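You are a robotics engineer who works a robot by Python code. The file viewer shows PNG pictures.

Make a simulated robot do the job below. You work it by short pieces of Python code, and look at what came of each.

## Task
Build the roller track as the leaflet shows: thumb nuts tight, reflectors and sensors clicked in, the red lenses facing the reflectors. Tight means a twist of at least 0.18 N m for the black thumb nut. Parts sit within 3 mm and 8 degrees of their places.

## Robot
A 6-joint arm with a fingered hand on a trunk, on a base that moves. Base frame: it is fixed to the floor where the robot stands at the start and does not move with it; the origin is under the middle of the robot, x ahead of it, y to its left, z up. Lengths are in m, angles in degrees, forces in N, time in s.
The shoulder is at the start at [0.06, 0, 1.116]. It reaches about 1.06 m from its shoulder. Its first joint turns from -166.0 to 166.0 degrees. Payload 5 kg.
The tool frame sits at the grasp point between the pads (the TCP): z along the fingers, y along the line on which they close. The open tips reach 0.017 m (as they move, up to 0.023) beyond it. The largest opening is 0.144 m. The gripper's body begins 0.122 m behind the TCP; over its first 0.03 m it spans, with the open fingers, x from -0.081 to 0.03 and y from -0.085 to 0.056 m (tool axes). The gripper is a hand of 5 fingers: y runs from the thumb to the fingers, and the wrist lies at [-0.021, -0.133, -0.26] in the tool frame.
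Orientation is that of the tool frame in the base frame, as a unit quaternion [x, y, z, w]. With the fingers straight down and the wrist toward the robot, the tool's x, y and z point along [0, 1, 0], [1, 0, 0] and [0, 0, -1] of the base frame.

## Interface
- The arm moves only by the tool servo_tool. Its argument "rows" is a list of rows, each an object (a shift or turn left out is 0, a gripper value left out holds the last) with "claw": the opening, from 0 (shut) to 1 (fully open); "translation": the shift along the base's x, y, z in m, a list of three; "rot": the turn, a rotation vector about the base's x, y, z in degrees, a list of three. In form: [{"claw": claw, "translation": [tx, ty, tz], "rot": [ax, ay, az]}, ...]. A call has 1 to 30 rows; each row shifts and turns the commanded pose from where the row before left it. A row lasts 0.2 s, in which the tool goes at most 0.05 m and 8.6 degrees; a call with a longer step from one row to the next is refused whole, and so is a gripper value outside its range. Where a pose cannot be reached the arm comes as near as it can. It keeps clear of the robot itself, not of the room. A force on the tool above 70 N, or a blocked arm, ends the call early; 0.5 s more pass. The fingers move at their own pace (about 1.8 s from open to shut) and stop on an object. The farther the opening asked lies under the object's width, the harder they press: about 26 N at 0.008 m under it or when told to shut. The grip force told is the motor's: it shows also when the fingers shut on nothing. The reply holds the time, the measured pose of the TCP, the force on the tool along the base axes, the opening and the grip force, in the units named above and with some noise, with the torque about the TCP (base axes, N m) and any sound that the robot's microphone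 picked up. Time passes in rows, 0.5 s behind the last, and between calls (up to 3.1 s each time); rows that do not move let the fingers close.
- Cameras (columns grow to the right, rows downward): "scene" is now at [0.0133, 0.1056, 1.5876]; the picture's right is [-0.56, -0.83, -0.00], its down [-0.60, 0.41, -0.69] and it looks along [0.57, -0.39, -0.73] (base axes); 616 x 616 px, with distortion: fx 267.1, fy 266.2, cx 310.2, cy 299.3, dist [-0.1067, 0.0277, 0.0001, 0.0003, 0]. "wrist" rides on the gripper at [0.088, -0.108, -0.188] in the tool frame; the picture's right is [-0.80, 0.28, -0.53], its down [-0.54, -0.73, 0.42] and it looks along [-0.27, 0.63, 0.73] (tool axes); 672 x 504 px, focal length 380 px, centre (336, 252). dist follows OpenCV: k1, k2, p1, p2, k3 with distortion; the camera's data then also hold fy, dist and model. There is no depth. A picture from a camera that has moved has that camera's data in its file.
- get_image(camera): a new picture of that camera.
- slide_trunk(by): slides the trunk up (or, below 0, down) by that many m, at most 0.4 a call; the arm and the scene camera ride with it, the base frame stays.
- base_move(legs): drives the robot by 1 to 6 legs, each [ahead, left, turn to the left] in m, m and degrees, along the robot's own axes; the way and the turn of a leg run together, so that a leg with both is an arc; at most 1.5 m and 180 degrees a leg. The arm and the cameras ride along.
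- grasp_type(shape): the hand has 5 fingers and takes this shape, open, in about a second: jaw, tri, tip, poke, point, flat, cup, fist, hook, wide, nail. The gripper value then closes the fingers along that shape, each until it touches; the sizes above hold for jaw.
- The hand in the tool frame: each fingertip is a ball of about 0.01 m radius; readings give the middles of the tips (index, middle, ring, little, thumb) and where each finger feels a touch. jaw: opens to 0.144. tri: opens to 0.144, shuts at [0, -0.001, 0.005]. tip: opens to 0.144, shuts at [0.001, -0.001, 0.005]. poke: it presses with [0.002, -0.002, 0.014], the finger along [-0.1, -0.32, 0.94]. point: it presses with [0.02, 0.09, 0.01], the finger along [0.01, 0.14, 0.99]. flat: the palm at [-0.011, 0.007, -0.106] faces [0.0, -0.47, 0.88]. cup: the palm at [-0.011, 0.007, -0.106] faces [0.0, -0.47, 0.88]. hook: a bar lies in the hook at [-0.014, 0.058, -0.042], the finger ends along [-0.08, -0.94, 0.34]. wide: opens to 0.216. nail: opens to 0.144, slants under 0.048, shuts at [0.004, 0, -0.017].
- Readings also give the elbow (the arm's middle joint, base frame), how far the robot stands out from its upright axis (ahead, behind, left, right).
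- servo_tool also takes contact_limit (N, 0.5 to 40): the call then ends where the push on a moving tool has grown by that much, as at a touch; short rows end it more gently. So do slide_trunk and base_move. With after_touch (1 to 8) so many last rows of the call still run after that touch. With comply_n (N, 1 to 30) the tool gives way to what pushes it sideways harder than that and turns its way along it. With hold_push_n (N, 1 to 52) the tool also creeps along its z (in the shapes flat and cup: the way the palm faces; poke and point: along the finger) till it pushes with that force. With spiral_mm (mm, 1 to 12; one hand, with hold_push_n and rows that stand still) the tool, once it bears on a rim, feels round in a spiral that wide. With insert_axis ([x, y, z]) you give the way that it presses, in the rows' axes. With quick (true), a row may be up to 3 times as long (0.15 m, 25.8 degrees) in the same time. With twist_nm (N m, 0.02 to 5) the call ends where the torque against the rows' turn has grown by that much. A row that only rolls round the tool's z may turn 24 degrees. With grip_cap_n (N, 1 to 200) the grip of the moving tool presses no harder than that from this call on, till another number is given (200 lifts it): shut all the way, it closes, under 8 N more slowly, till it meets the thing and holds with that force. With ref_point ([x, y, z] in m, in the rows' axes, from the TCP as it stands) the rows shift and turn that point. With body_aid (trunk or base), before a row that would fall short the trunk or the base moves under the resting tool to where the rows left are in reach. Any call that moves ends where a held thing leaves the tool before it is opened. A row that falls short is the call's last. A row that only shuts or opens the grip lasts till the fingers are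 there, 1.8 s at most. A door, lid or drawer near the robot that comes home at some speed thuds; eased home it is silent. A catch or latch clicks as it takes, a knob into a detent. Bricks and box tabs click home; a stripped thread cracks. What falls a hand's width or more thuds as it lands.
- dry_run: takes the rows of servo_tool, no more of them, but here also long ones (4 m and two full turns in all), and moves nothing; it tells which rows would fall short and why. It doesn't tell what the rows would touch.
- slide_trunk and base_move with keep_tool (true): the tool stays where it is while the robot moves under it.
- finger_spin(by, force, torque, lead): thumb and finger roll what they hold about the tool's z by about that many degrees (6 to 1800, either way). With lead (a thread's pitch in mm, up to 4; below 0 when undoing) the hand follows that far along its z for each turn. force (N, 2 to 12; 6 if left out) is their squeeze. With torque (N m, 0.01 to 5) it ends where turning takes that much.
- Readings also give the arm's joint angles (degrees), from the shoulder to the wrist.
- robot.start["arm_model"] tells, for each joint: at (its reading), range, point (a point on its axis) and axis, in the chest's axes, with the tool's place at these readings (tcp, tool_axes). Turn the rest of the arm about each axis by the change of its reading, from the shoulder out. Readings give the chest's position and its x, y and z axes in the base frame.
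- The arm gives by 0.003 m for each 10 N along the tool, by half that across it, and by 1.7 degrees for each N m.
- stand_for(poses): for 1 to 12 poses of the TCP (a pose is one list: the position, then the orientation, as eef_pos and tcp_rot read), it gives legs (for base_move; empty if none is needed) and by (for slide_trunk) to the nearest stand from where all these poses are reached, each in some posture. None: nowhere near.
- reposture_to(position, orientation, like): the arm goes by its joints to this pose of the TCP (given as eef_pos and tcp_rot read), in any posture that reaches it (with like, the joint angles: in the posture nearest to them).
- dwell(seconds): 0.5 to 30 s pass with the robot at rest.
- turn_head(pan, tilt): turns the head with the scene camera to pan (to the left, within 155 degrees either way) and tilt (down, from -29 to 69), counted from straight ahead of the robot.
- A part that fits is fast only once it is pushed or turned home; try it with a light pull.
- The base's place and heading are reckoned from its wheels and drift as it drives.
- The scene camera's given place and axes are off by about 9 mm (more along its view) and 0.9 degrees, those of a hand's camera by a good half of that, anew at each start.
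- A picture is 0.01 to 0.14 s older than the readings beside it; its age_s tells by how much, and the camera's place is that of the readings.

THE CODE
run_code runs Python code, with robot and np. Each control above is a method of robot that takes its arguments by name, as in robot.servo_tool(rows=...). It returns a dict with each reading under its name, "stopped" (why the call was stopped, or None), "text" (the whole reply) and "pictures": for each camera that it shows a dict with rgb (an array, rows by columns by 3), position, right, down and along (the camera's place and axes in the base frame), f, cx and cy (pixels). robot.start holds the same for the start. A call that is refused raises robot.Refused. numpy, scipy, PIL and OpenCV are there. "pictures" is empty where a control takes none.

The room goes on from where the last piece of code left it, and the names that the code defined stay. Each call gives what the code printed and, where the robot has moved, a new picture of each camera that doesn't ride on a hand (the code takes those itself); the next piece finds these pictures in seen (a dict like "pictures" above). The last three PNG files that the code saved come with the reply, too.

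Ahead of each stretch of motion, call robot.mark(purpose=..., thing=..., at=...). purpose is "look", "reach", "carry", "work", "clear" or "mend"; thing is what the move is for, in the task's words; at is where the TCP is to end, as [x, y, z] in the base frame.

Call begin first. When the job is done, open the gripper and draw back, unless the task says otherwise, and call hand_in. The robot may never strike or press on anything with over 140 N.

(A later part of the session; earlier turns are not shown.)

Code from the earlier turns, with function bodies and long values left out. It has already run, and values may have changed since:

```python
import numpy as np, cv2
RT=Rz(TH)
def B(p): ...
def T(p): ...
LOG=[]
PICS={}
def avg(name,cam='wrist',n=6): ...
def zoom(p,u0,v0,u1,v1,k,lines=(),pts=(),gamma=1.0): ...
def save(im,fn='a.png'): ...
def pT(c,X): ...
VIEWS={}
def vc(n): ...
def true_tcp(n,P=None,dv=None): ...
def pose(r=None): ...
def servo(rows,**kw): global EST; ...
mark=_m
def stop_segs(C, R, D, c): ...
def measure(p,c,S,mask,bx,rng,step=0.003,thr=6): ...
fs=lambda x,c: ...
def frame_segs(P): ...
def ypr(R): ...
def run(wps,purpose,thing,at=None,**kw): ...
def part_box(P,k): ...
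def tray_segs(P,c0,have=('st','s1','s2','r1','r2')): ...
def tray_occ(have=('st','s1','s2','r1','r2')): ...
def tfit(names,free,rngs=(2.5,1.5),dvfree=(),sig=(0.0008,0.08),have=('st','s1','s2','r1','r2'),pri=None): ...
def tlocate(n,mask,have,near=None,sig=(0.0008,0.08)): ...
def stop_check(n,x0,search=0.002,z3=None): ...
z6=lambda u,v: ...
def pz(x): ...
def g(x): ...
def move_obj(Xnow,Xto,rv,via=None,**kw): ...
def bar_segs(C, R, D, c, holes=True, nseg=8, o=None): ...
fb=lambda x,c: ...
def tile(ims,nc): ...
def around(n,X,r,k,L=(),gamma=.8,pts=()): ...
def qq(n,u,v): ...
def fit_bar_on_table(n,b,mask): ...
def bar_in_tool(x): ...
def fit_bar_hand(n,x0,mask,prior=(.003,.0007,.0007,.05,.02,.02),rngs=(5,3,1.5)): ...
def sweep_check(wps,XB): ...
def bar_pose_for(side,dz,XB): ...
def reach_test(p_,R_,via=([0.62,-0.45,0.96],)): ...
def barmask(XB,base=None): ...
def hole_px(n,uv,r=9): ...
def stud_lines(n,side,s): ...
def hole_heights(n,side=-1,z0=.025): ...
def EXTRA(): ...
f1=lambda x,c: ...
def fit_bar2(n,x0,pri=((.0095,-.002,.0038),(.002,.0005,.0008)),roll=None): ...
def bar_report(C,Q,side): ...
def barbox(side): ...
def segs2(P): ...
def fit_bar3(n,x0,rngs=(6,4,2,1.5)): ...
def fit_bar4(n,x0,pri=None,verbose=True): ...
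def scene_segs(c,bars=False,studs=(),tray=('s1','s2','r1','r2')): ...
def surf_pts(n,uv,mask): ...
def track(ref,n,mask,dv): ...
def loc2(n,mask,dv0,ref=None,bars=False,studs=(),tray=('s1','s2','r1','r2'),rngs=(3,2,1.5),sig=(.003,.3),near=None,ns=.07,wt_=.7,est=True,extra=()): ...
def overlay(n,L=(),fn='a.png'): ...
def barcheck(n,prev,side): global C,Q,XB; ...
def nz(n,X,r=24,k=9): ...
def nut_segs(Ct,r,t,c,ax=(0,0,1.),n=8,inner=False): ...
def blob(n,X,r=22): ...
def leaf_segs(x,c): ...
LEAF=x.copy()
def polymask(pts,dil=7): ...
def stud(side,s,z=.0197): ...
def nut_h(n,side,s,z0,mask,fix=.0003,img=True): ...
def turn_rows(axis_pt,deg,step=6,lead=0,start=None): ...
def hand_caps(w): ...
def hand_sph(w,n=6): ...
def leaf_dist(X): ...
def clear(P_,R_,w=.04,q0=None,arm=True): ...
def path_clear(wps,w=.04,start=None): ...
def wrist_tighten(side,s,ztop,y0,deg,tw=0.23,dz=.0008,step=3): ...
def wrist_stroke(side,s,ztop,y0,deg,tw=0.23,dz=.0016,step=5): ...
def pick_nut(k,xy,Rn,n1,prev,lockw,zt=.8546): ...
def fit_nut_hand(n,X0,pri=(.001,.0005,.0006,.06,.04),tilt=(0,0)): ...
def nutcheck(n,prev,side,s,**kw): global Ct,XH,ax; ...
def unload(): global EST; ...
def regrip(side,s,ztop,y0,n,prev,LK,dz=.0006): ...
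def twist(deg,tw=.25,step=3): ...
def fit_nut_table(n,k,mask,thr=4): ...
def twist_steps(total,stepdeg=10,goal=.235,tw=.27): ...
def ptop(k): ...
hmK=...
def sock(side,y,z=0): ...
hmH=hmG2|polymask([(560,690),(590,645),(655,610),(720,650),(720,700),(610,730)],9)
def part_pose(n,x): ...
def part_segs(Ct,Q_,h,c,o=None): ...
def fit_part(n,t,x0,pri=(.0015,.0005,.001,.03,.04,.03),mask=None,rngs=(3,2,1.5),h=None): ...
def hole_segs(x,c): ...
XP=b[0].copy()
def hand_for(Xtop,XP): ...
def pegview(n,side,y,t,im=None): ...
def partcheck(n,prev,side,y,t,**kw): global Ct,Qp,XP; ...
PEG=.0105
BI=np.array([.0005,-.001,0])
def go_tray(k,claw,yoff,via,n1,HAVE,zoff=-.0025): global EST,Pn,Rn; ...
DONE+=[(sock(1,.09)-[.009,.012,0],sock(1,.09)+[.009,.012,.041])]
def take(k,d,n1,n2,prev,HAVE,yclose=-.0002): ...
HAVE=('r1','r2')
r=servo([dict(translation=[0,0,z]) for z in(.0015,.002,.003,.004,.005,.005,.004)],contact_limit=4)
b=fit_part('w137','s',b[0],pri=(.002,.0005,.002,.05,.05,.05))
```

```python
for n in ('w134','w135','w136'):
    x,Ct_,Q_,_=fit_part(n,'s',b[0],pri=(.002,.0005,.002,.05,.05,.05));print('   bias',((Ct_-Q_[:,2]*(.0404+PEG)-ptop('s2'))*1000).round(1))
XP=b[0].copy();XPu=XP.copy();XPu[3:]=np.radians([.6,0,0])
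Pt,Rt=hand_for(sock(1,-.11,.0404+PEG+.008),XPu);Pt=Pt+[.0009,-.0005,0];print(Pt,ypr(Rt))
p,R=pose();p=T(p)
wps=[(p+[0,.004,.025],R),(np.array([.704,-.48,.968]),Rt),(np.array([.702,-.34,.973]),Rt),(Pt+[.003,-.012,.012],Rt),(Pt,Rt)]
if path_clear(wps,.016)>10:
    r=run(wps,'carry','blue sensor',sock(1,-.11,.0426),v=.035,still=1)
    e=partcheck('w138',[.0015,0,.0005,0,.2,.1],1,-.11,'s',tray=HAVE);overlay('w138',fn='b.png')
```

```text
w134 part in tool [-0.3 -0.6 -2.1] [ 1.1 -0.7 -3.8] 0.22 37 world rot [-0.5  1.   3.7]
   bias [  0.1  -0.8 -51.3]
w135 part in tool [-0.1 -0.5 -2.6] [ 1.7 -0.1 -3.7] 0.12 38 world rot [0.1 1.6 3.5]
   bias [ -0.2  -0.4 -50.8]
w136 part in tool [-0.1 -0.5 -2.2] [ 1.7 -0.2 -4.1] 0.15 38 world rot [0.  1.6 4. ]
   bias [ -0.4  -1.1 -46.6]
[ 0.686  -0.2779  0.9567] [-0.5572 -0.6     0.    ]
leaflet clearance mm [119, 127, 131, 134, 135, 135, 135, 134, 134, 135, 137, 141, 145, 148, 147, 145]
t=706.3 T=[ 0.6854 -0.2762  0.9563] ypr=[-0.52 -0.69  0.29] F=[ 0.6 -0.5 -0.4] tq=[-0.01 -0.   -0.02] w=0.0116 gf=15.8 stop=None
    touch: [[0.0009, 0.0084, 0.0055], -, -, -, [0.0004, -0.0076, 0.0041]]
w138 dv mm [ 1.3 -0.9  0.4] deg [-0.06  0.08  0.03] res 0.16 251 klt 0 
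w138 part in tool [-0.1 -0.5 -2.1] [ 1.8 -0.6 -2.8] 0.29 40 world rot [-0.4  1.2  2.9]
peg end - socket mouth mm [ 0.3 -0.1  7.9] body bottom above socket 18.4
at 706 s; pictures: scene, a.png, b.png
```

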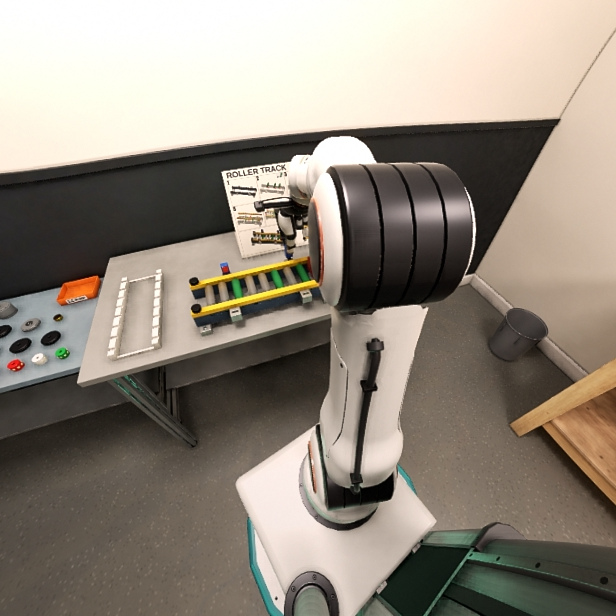

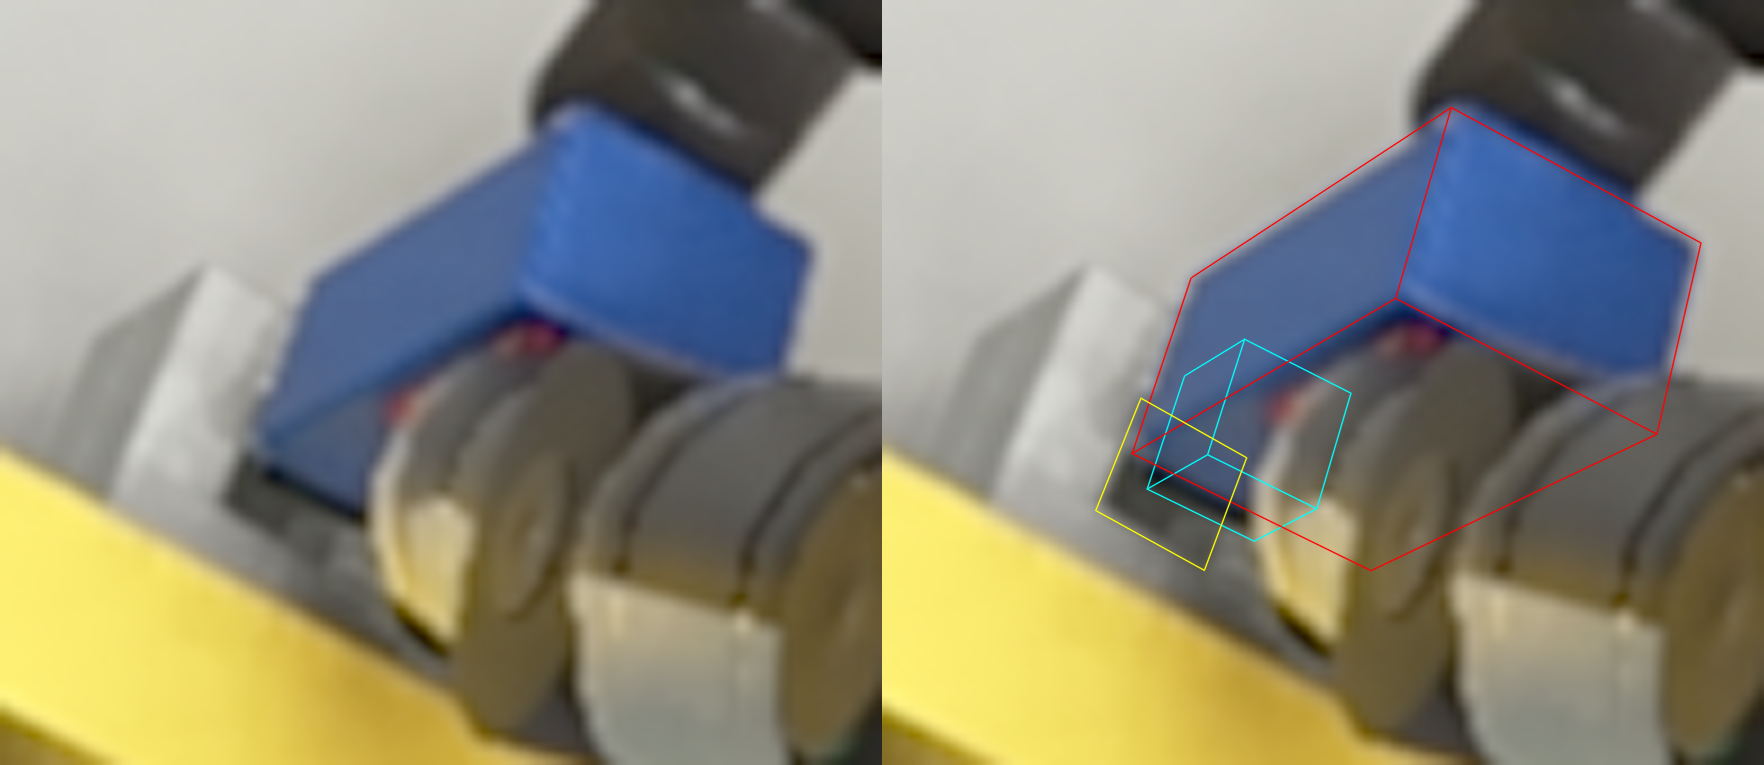

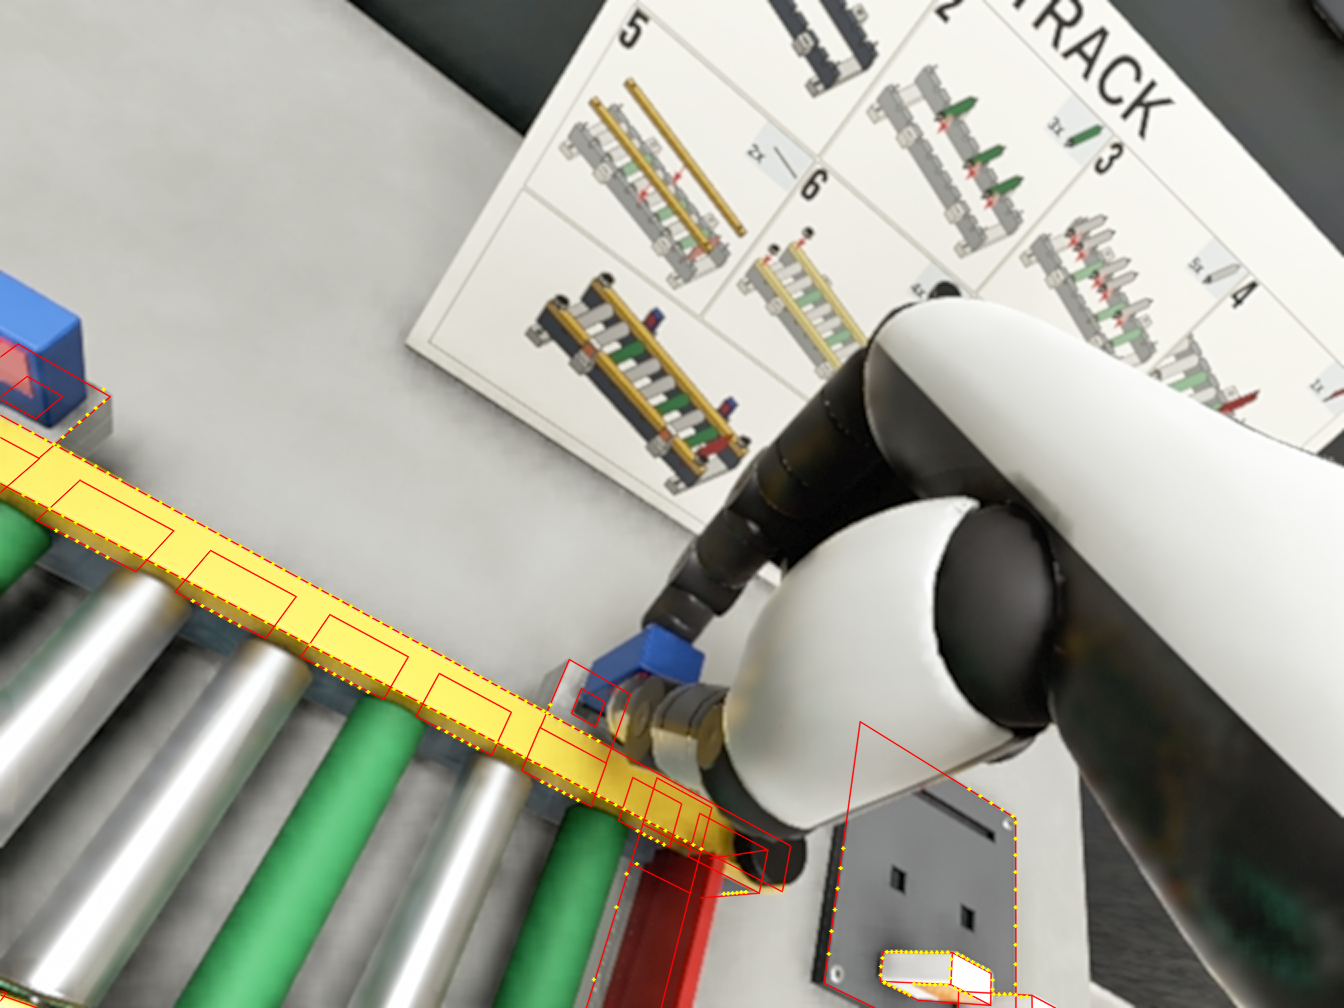

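```python
mark('carry','blue sensor',sock(1,-.11,.0426))
r=servo([dict(translation=list(B([-.0003,-.0005,-.003]))),dict(translation=[0,0,-.003])]+[dict(translation=[0,0,-.0015]) for _ in range(7)],contact_limit=2.5)
e=partcheck('w139','w138',1,-.11,'s',tray=HAVE,ref='w138')
```

```text
t=708.9 T=[ 0.6861 -0.2786  0.9399] ypr=[-0.52 -0.59  0.29] F=[ 0.3 -0.5 -0.1] tq=[ 0.03 -0.01 -0.01] w=0.0117 gf=15.8 stop=None
    touch: [[0.0011, 0.0081, 0.0054], -, -, -, [-0.0003, -0.008, 0.0042]]
w139 dv mm [0.7 0.3 0.2] deg [-0.03 -0.    0.09] res 0.17 231 klt 179 0.06
w139 part in tool [-0.2 -0.4 -2. ] [ 1.5 -0.6 -2.1] 0.35 39 world rot [-0.3  0.9  2.2]
peg end - socket mouth mm [ 1.1 -1.2 -8.6] body bottom above socket 1.9
at 709 s; pictures: scene, a.png
```

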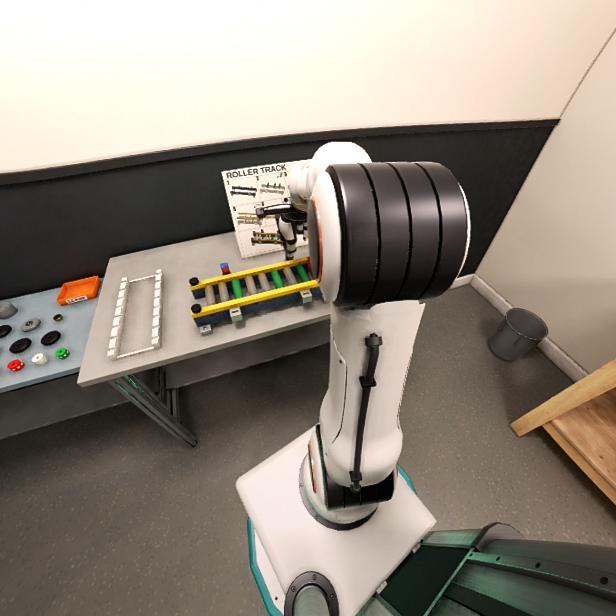

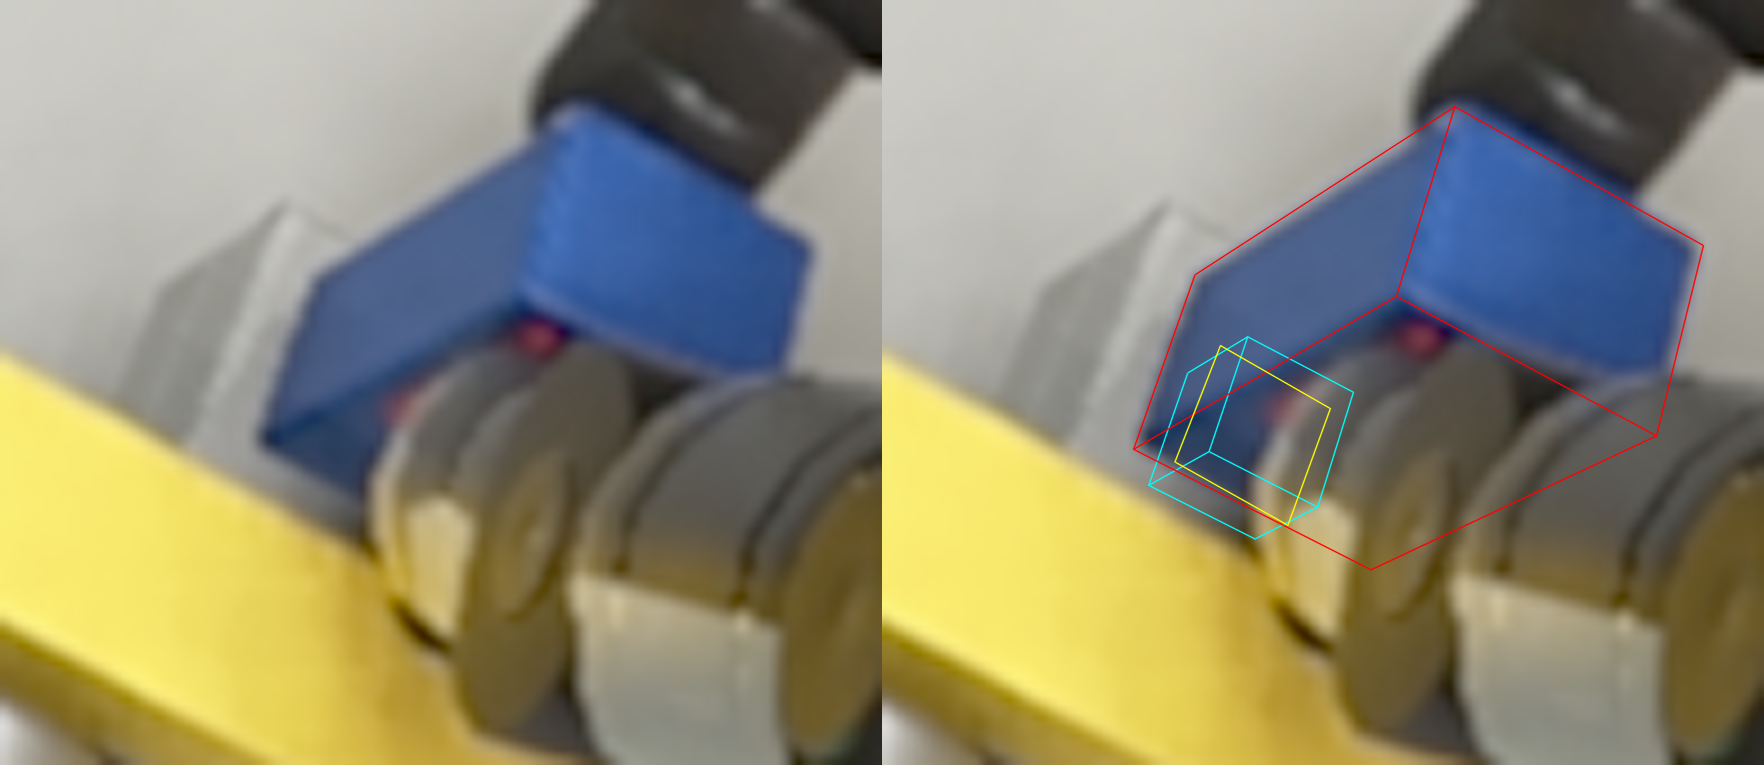

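```python
mark('work','blue sensor',sock(1,-.11,.038))
r=servo([dict(translation=[0,0,0])]+[dict(translation=[0,0,-.0012]) for _ in range(8)],contact_limit=15,grip_cap_n=20)
e=partcheck('w140','w139',1,-.11,'s',tray=HAVE,ref='w139')
```

```text
t=711.0 T=[ 0.6856 -0.279   0.9371] ypr=[-0.64 -0.98 -0.05] F=[-1.7  3.2 13.6] tq=[-0.01 -0.04  0.02] w=0.0132 gf=20.4 stop=None
    touch: [[0.0011, 0.008, 0.0052], -, -, -, [-0.0001, -0.0081, 0.0043]] | heard: snap
w140 dv mm [0.9 0.7 0.2] deg [-0.06  0.03  0.07] res 0.17 237 klt 206 0.09
w140 part in tool [-0.6 -0.3 -2.1] [ 1.6  0.2 -2.3] 0.22 37 world rot [0.1 0.6 2.3]
peg end - socket mouth mm [  1.1  -1.3 -11.3] body bottom above socket -0.8
at 711 s; pictures: scene, a.png
```

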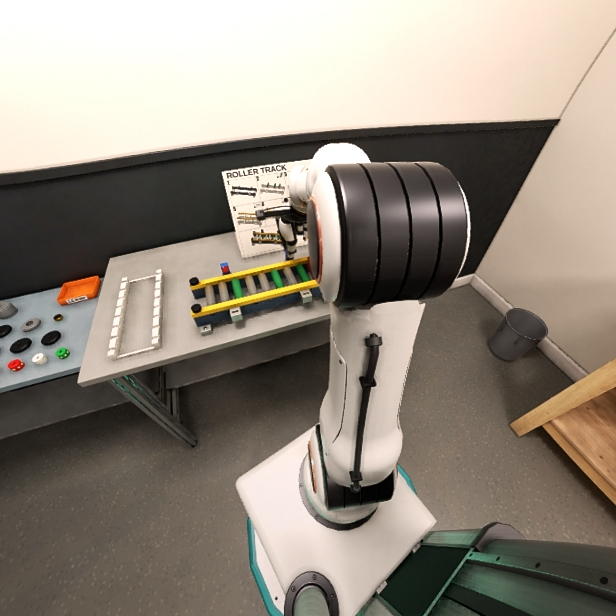

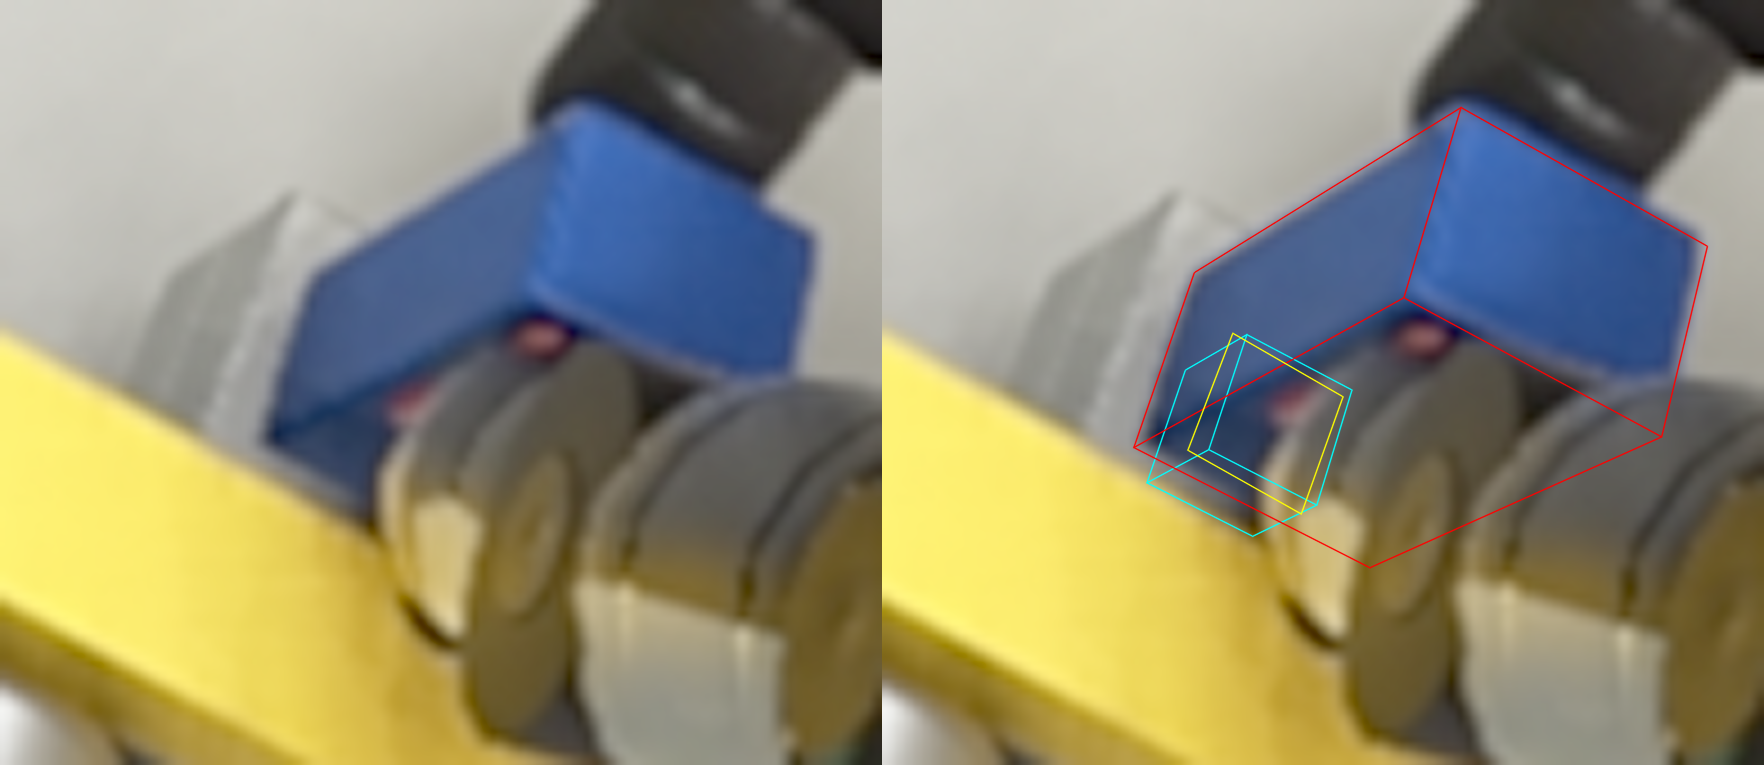

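```python
r=servo([dict(translation=list(B([-.0005,.001,.004]))),dict(translation=[0,0,.003]),dict(translation=[0,0,.002])]+[dict(translation=[0,0,0])]*3)
print(r.get('mean force'))
e=partcheck('w141','w140',1,-.11,'s',tray=HAVE,ref='w140')
# look at the reflectors in an earlier picture
n='w138';c=vc(n);print(pT(c,[ptop('r1'),ptop('r2')]))
save(zoom(PICS['w137'],60,330,320,504,6,gamma=.9),'b.png')
```

```text
t=712.4 T=[ 0.6851 -0.2783  0.938 ] ypr=[-0.59 -0.6  -0.13] F=[ 1.4  2.4 -1.5] tq=[ 0.01 -0.07  0.03] w=0.0131 gf=19.4 stop=None
    mean force: [2.61, 1.39, -2.0] | touch: [[0.0013, 0.0076, 0.0051], -, -, -, [-0.0001, -0.0078, 0.0047]]
[2.61, 1.39, -2.0]
w141 dv mm [ 0.8  0.3 -0.2] deg [-0.03 -0.02  0.11] res 0.19 239 klt 205 0.08
w141 part in tool [-0.6 -0.3 -2.1] [ 1.4  0.1 -2.4] 0.27 35 world rot [-0.1  0.7  2.5]
peg end - socket mouth mm [  0.7  -1.1 -10.8] body bottom above socket -0.3
[[485.2435 488.9992]
 [524.7429 509.9052]]
at 712 s; pictures: scene, a.png, b.png
```

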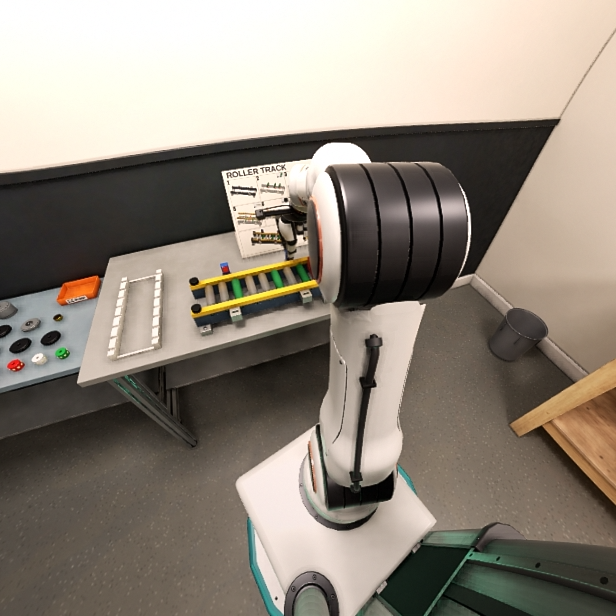

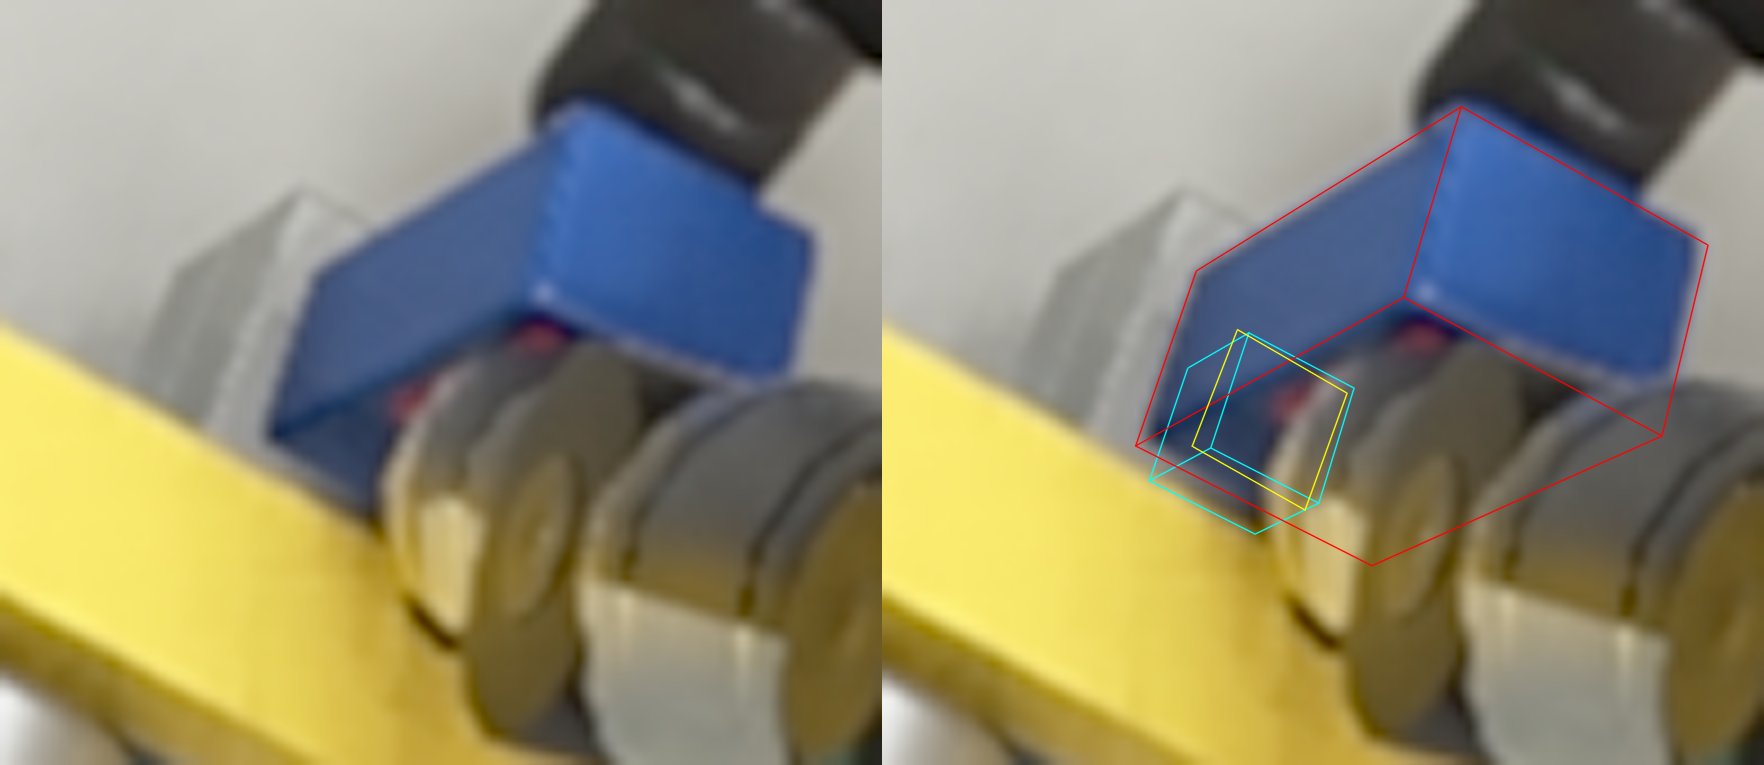

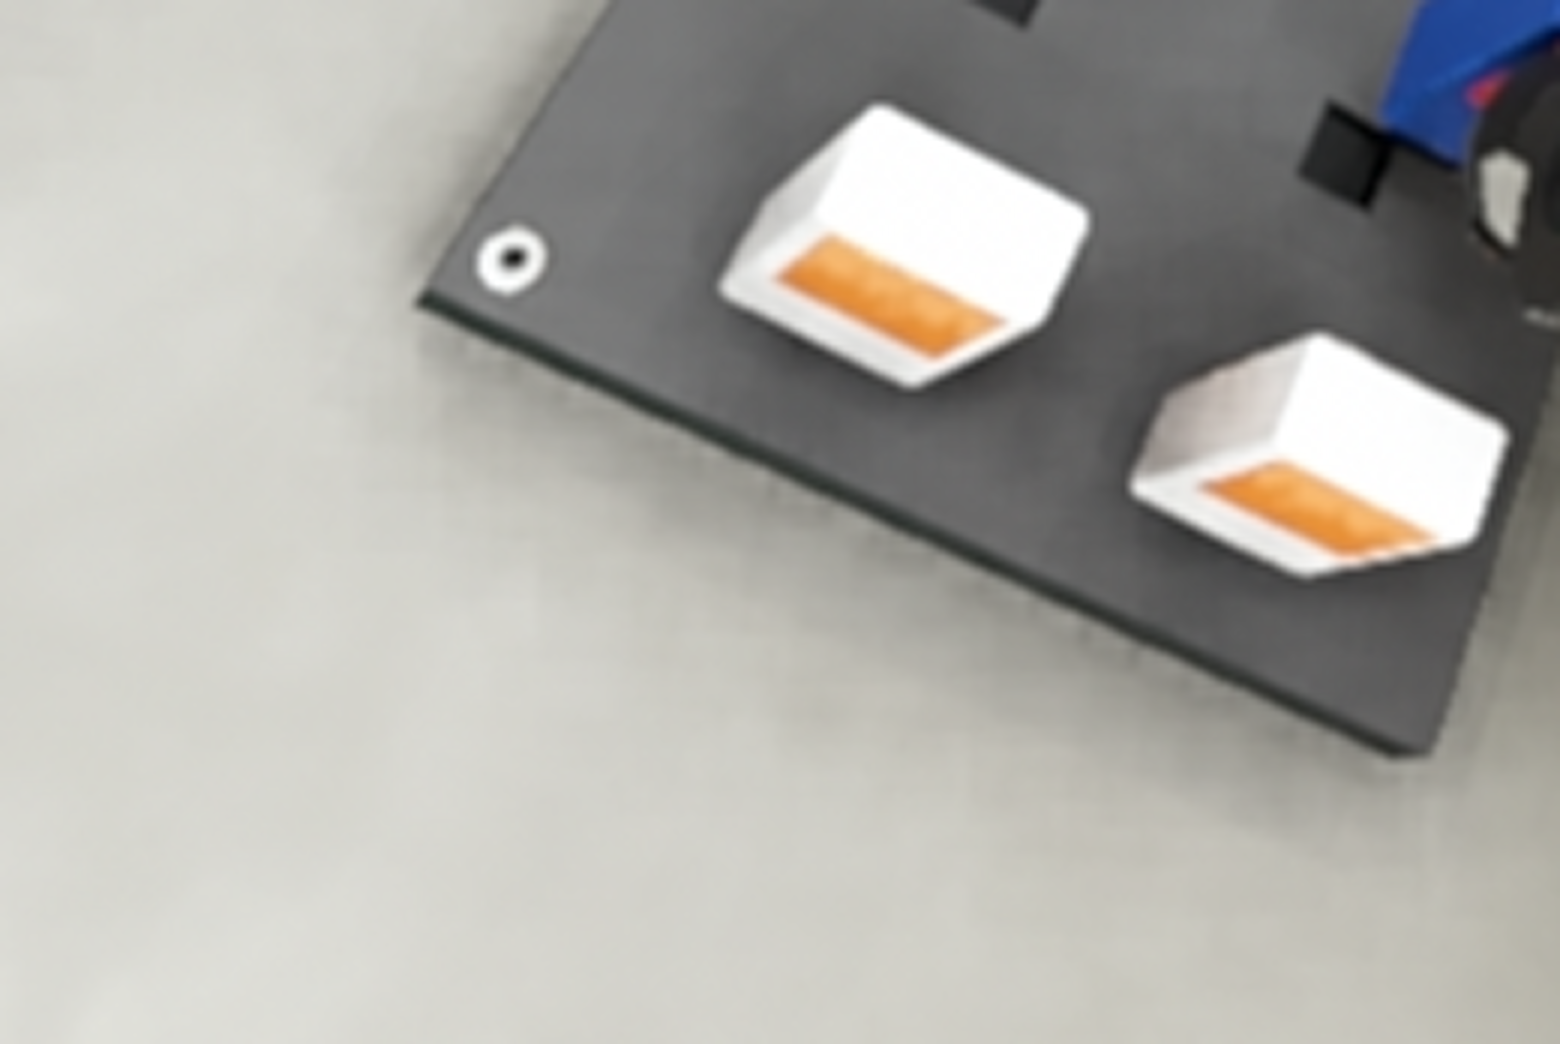

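View /tmp/leaf2.png

```text
The path /tmp/leaf2.png does not exist. Please provide a valid path.
```

```python
import os
print(os.getcwd()); print(LEAF)
from PIL import Image
im=Image.open('leaf2.png');print(im.size);im.save('c.png')
im=Image.open('leaf.png');print(im.size);im.save('b.png')
```

```text
/workdir/runs/start0
[ 0.8262 -0.14    0.8455  0.0004  0.3009]
(1500, 700)
(1500, 1050)
at 712 s; pictures: c.png, b.png
```

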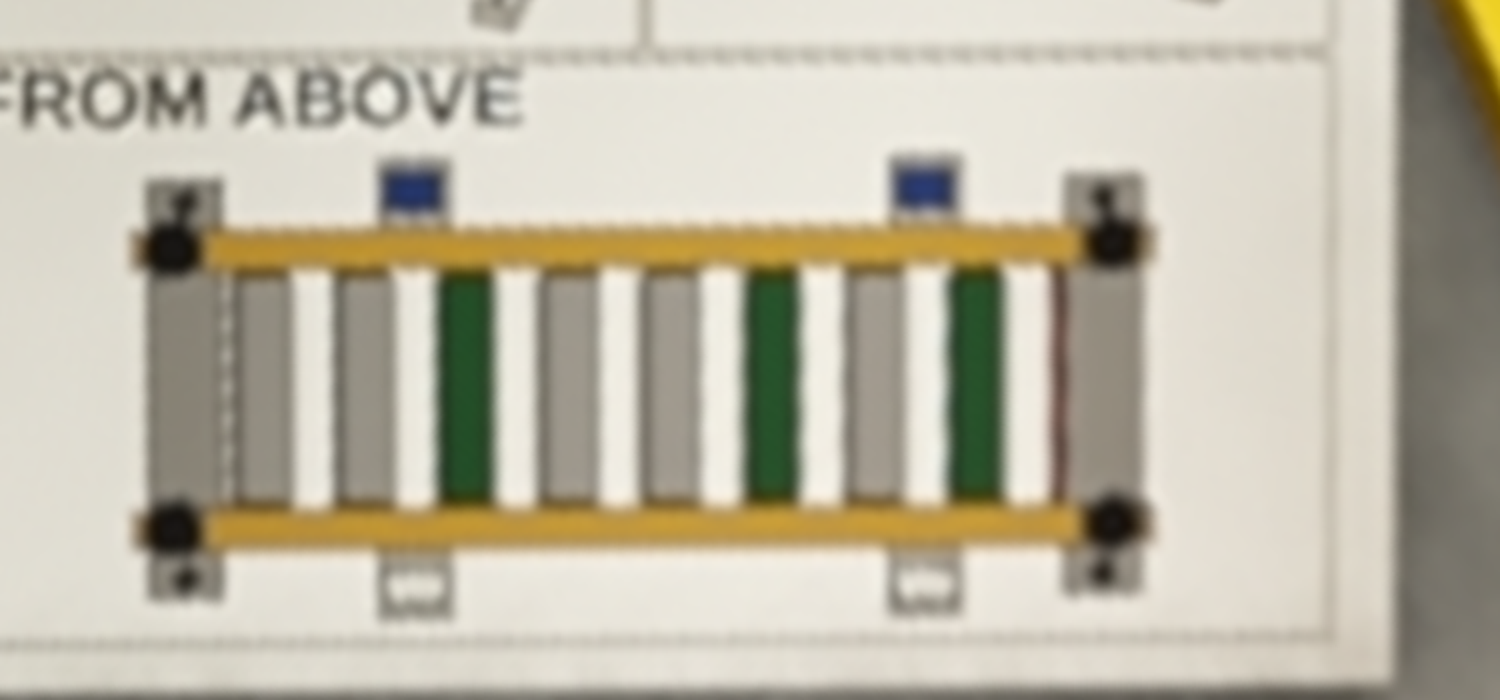

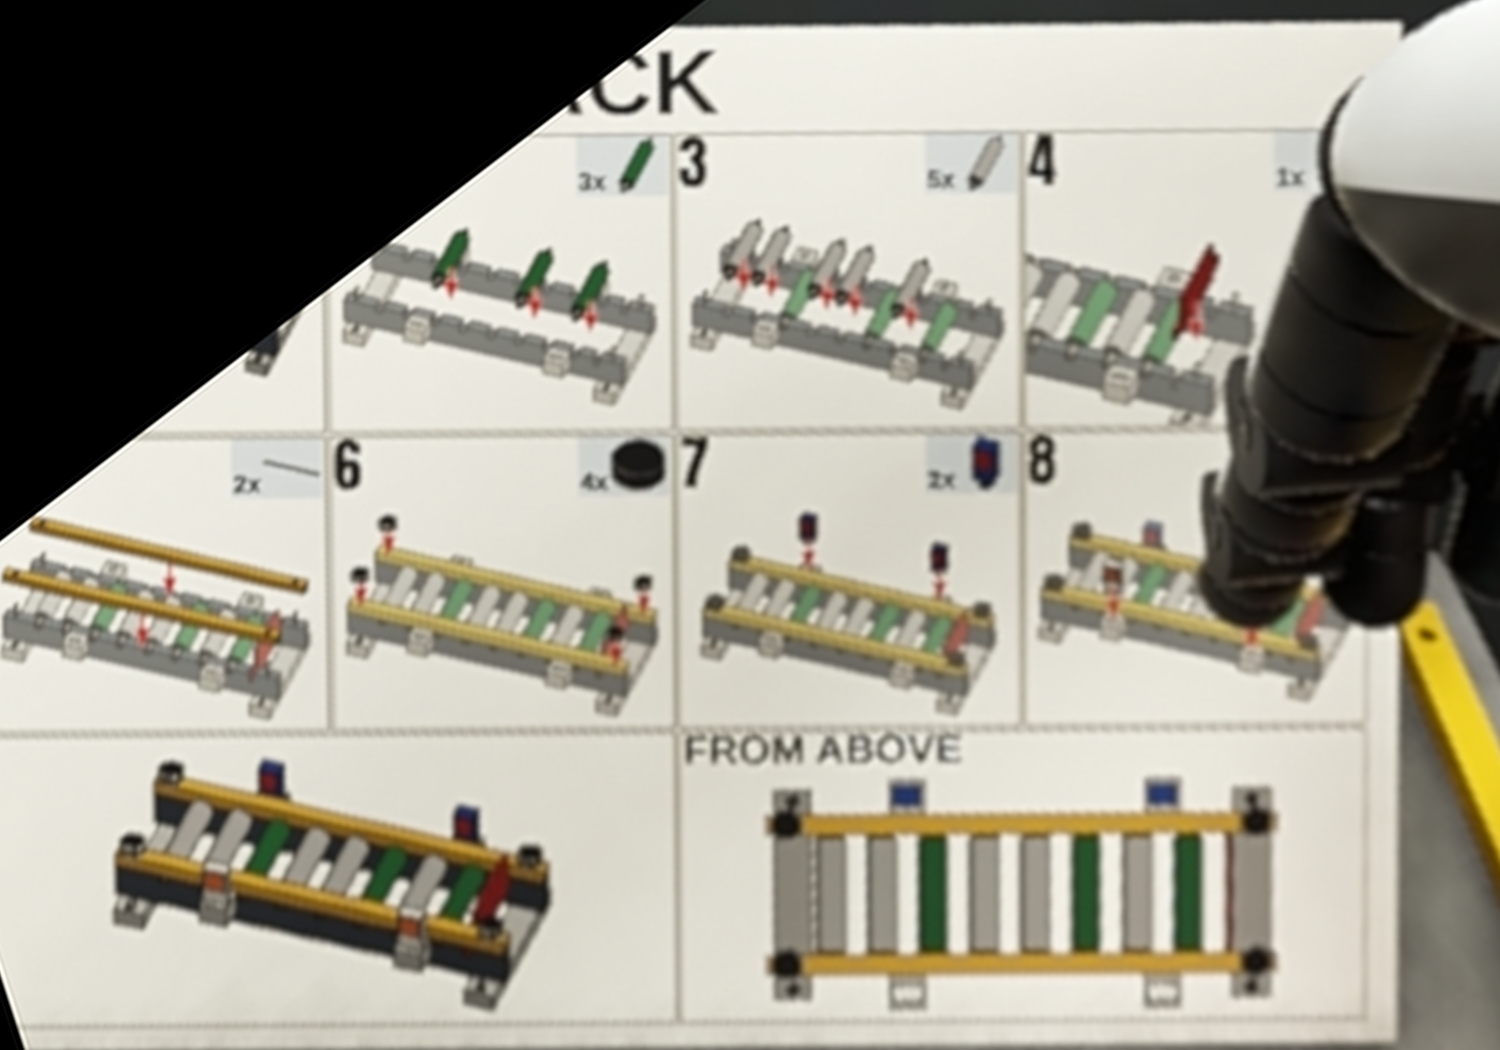

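```python
print([ (l['t'],l['grip_width']) for l in LOG[-20:]])
DONE.append((sock(1,-.11)-[.009,.012,0],sock(1,-.11)+[.009,.012,.041]))
HAVE=('r1','r2')
d=go_tray('r1',.135,-.0006,[(.683,-.325,.966),(.668,-.40,.962)],'w142',HAVE)
```

```text
[(674.9, 0.0116), (676.5, 0.0117), (680.4, 0.0117), (682.9, 0.0112), (684.9, 0.0104), (686.2, 0.0099), (687.7, 0.0171), (692.0, 0.017), (693.5, 0.017), (694.8, 0.012), (696.1, 0.0127), (698.2, 0.0126), (700.0, 0.0173), (701.0, 0.0149), (701.9, 0.0116), (703.7, 0.0116), (706.3, 0.0116), (708.9, 0.0117), (711.0, 0.0132), (712.4, 0.0131)]
t=713.6 T=[ 0.6842 -0.2788  0.9391] ypr=[-0.62 -0.51 -0.2 ] F=[ 1.  -0.2 -0.3] tq=[ 0.07 -0.01  0.  ] w=0.0201 gf=0.0 stop=None
    touch: [[-0.0004, 0.008, 0.0046], -, -, -, -]
t=715.8 T=[ 0.6612 -0.4837  0.9212] ypr=[-0.82 -0.09  0.19] F=[ 0.1 -0.2 -0.8] tq=[-0.02 -0.01  0.02] w=0.0181 gf=0.1 stop=None
w142 dv mm [ 2.2  0.5 -1.5] deg [ 0.03  0.05 -0.03] res 0.35 144 klt 0 
to grasp [-0.0021  0.0006 -0.0234]
at 716 s; pictures: scene, b.png
```

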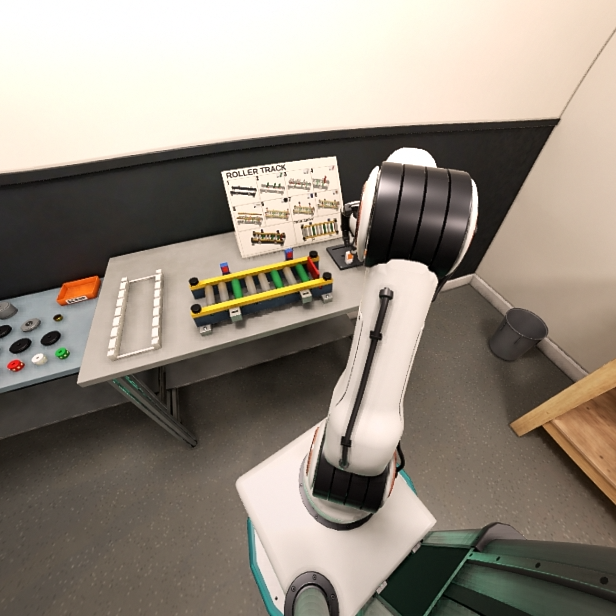

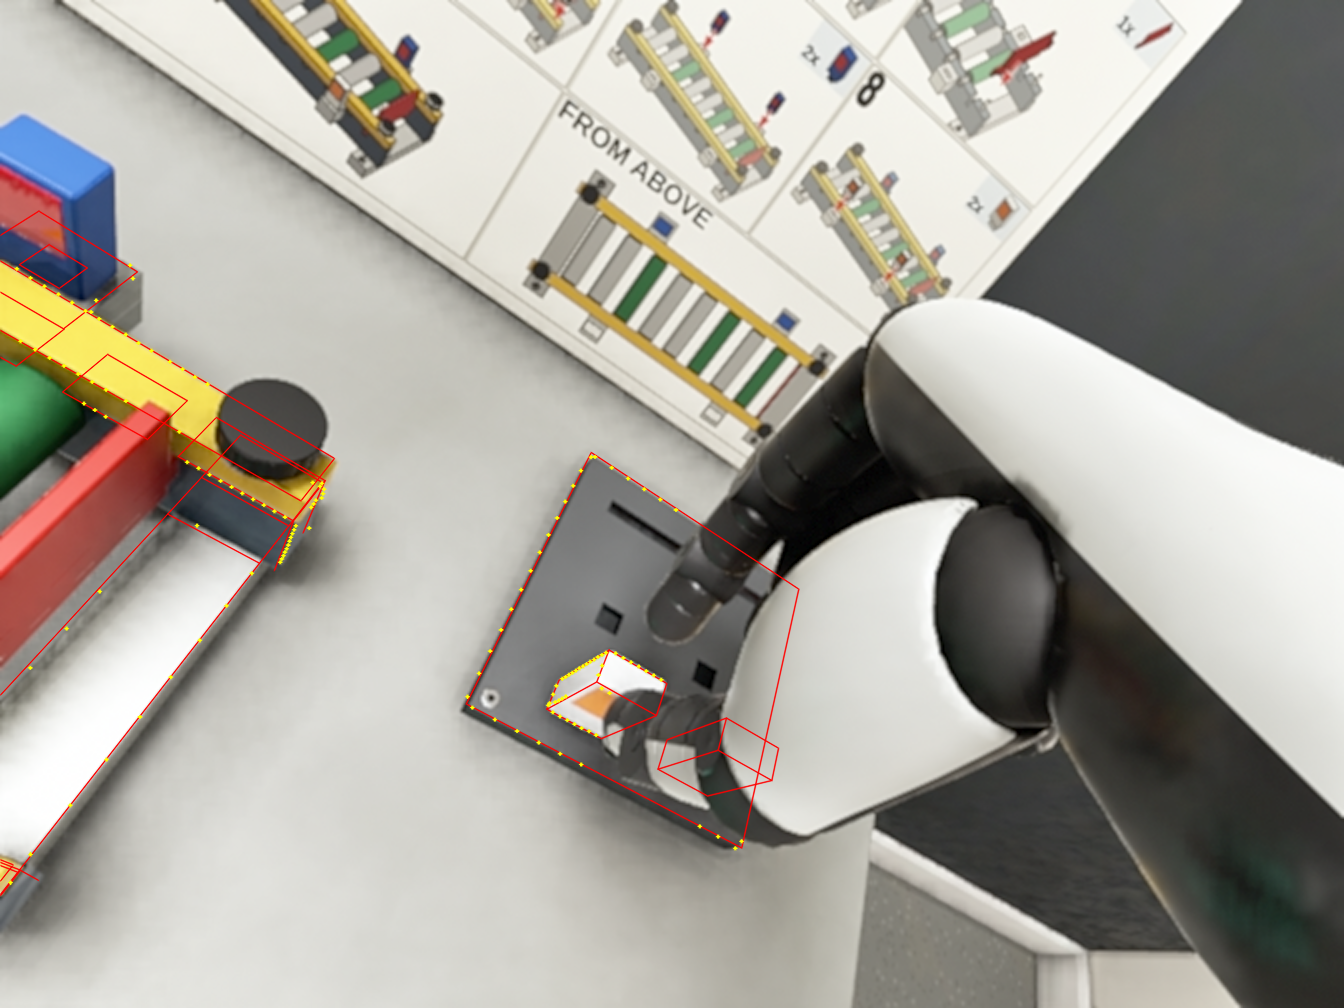

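```python
def take2(k,d,n1,n2,prev,HAVE,yclose=-.0002):
    r=servo([dict(translation=list(B([d[0],d[1],-.003])))]+[dict(translation=[0,0,(d[2]+.0035)/5]) for _ in range(5)],contact_limit=2.5)
    if r['stopped']: return None
    avg(n1);loc2(n1,hmK,VIEWS[prev]['dv'],bars=True,tray=HAVE,near=ptop(k),ns=.05,ref=prev,extra=DONE);p,R=true_tcp(n1);off=(ptop(k)-p)@R;print('top in tool',off)
    assert abs(off[0])<.003 and abs(off[1]+.001)<.003
    r=servo([dict(translation=list(pose()[1]@[off[0]-.0002,off[1]-yclose+.0005,min(max(off[2]+.0028,0),.0018)])),dict(claw=0.0),dict(translation=[0,0,0])],grip_cap_n=16);print(r['fingertips'][0],r['fingertips'][4])
    avg(n2+'g');loc2(n2+'g',hmH,VIEWS[n1]['dv'],bars=True,tray=HAVE,near=ptop(k),ns=.05,ref=n1,extra=DONE)
    g=fit_part(n2+'g','r',[0,-.0005,-.0025,0,0,0],pri=(.002,.001,.002,.05,.05,.05));print('   bias',((g[1]-g[2][:,2]*(.0404+PEG)-ptop(k))*1000).round(1),'top',((g[1]-ptop(k))*1000).round(1))
    if r['grip_width']<.006 or r['grasp_force']<10: return g,None
    mark('carry','white reflector',sock(-1,.09 if k=='r1' else -.11,.043))
    r=servo([dict(translation=[0,0,z]) for z in(.001,.0015,.002,.002,.003,.004,.005,.005,.004)],contact_limit=4)
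    rest=tuple(x for x in HAVE if x!=k)
    avg(n2);loc2(n2,hmH,VIEWS[n2+'g']['dv'],bars=True,tray=rest or ('none',)*0 or HAVE[:0] or None,near=ptop(k),ns=.05,ref=n2+'g',extra=DONE)
    h=fit_part(n2,'r',g[0],pri=(.002,.001,.002,.05,.05,.05))
    save(tile([zoom(PICS[n2+'g'],265,295,365,380,8,gamma=1),g[3],zoom(PICS[n2],265,295,365,380,8,gamma=1),h[3]],2),'a.png');return g,h
g1,h1=take2('r1',d,'w143','w144','w142',HAVE)
```

```text
t=717.3 T=[ 0.6603 -0.4822  0.8973] ypr=[-0.93 -0.15  0.2 ] F=[-0.2  0.3  1. ] tq=[-0.03  0.02  0.  ] w=0.0181 gf=0.1 stop=None
w143 dv mm [ 0.8 -0.2 -1. ] deg [0.03 0.08 0.08] res 0.47 130 klt 121 0.08
top in tool [-0.0001 -0.0005 -0.0026]
t=719.0 T=[ 0.6603 -0.4823  0.8973] ypr=[-0.94 -0.21  0.15] F=[ 0.6 -0.6  0.3] tq=[ 0.   -0.05 -0.01] w=0.0083 gf=15.9 stop=None
    mean force: [0.42, 0.15, -0.42] | touch: [[0.0016, 0.0071, 0.0063], -, -, -, [-0.0002, -0.0046, 0.0039]]
[0.0011, 0.013, 0.0061] [0.0003, -0.0141, 0.0035]
w144g dv mm [ 0.8 -0.6 -1.1] deg [0.03 0.1  0.1 ] res 0.55 87 klt 143 0.07
w144g part in tool [-0.5 -0.6 -2.2] [-0.2  0.1 -1.2] 0.15 37 world rot [ 0.3 -0.3  0.9]
   bias [  0.2  -0.5 -51.5] top [-0.1 -0.8 -0.6]
t=721.2 T=[ 0.6593 -0.4829  0.9247] ypr=[-0.92 -0.09  0.19] F=[ 0.6 -0.2 -0.5] tq=[ 0.    0.03 -0.01] w=0.0078 gf=16.2 stop=None
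    touch: [[0.0014, 0.007, 0.0058], -, -, -, [0.0007, -0.0049, 0.0046]]
w144 dv mm [ 1.4 -0.1 -1.1] deg [0.04 0.09 0.11] res 0.42 102 klt 158 0.11
w144 part in tool [-0.4 -0.5 -2.4] [ 1.5  0.4 -2.1] 0.13 34 world rot [0.7 1.4 1.8]
at 721 s; pictures: scene, a.png
```

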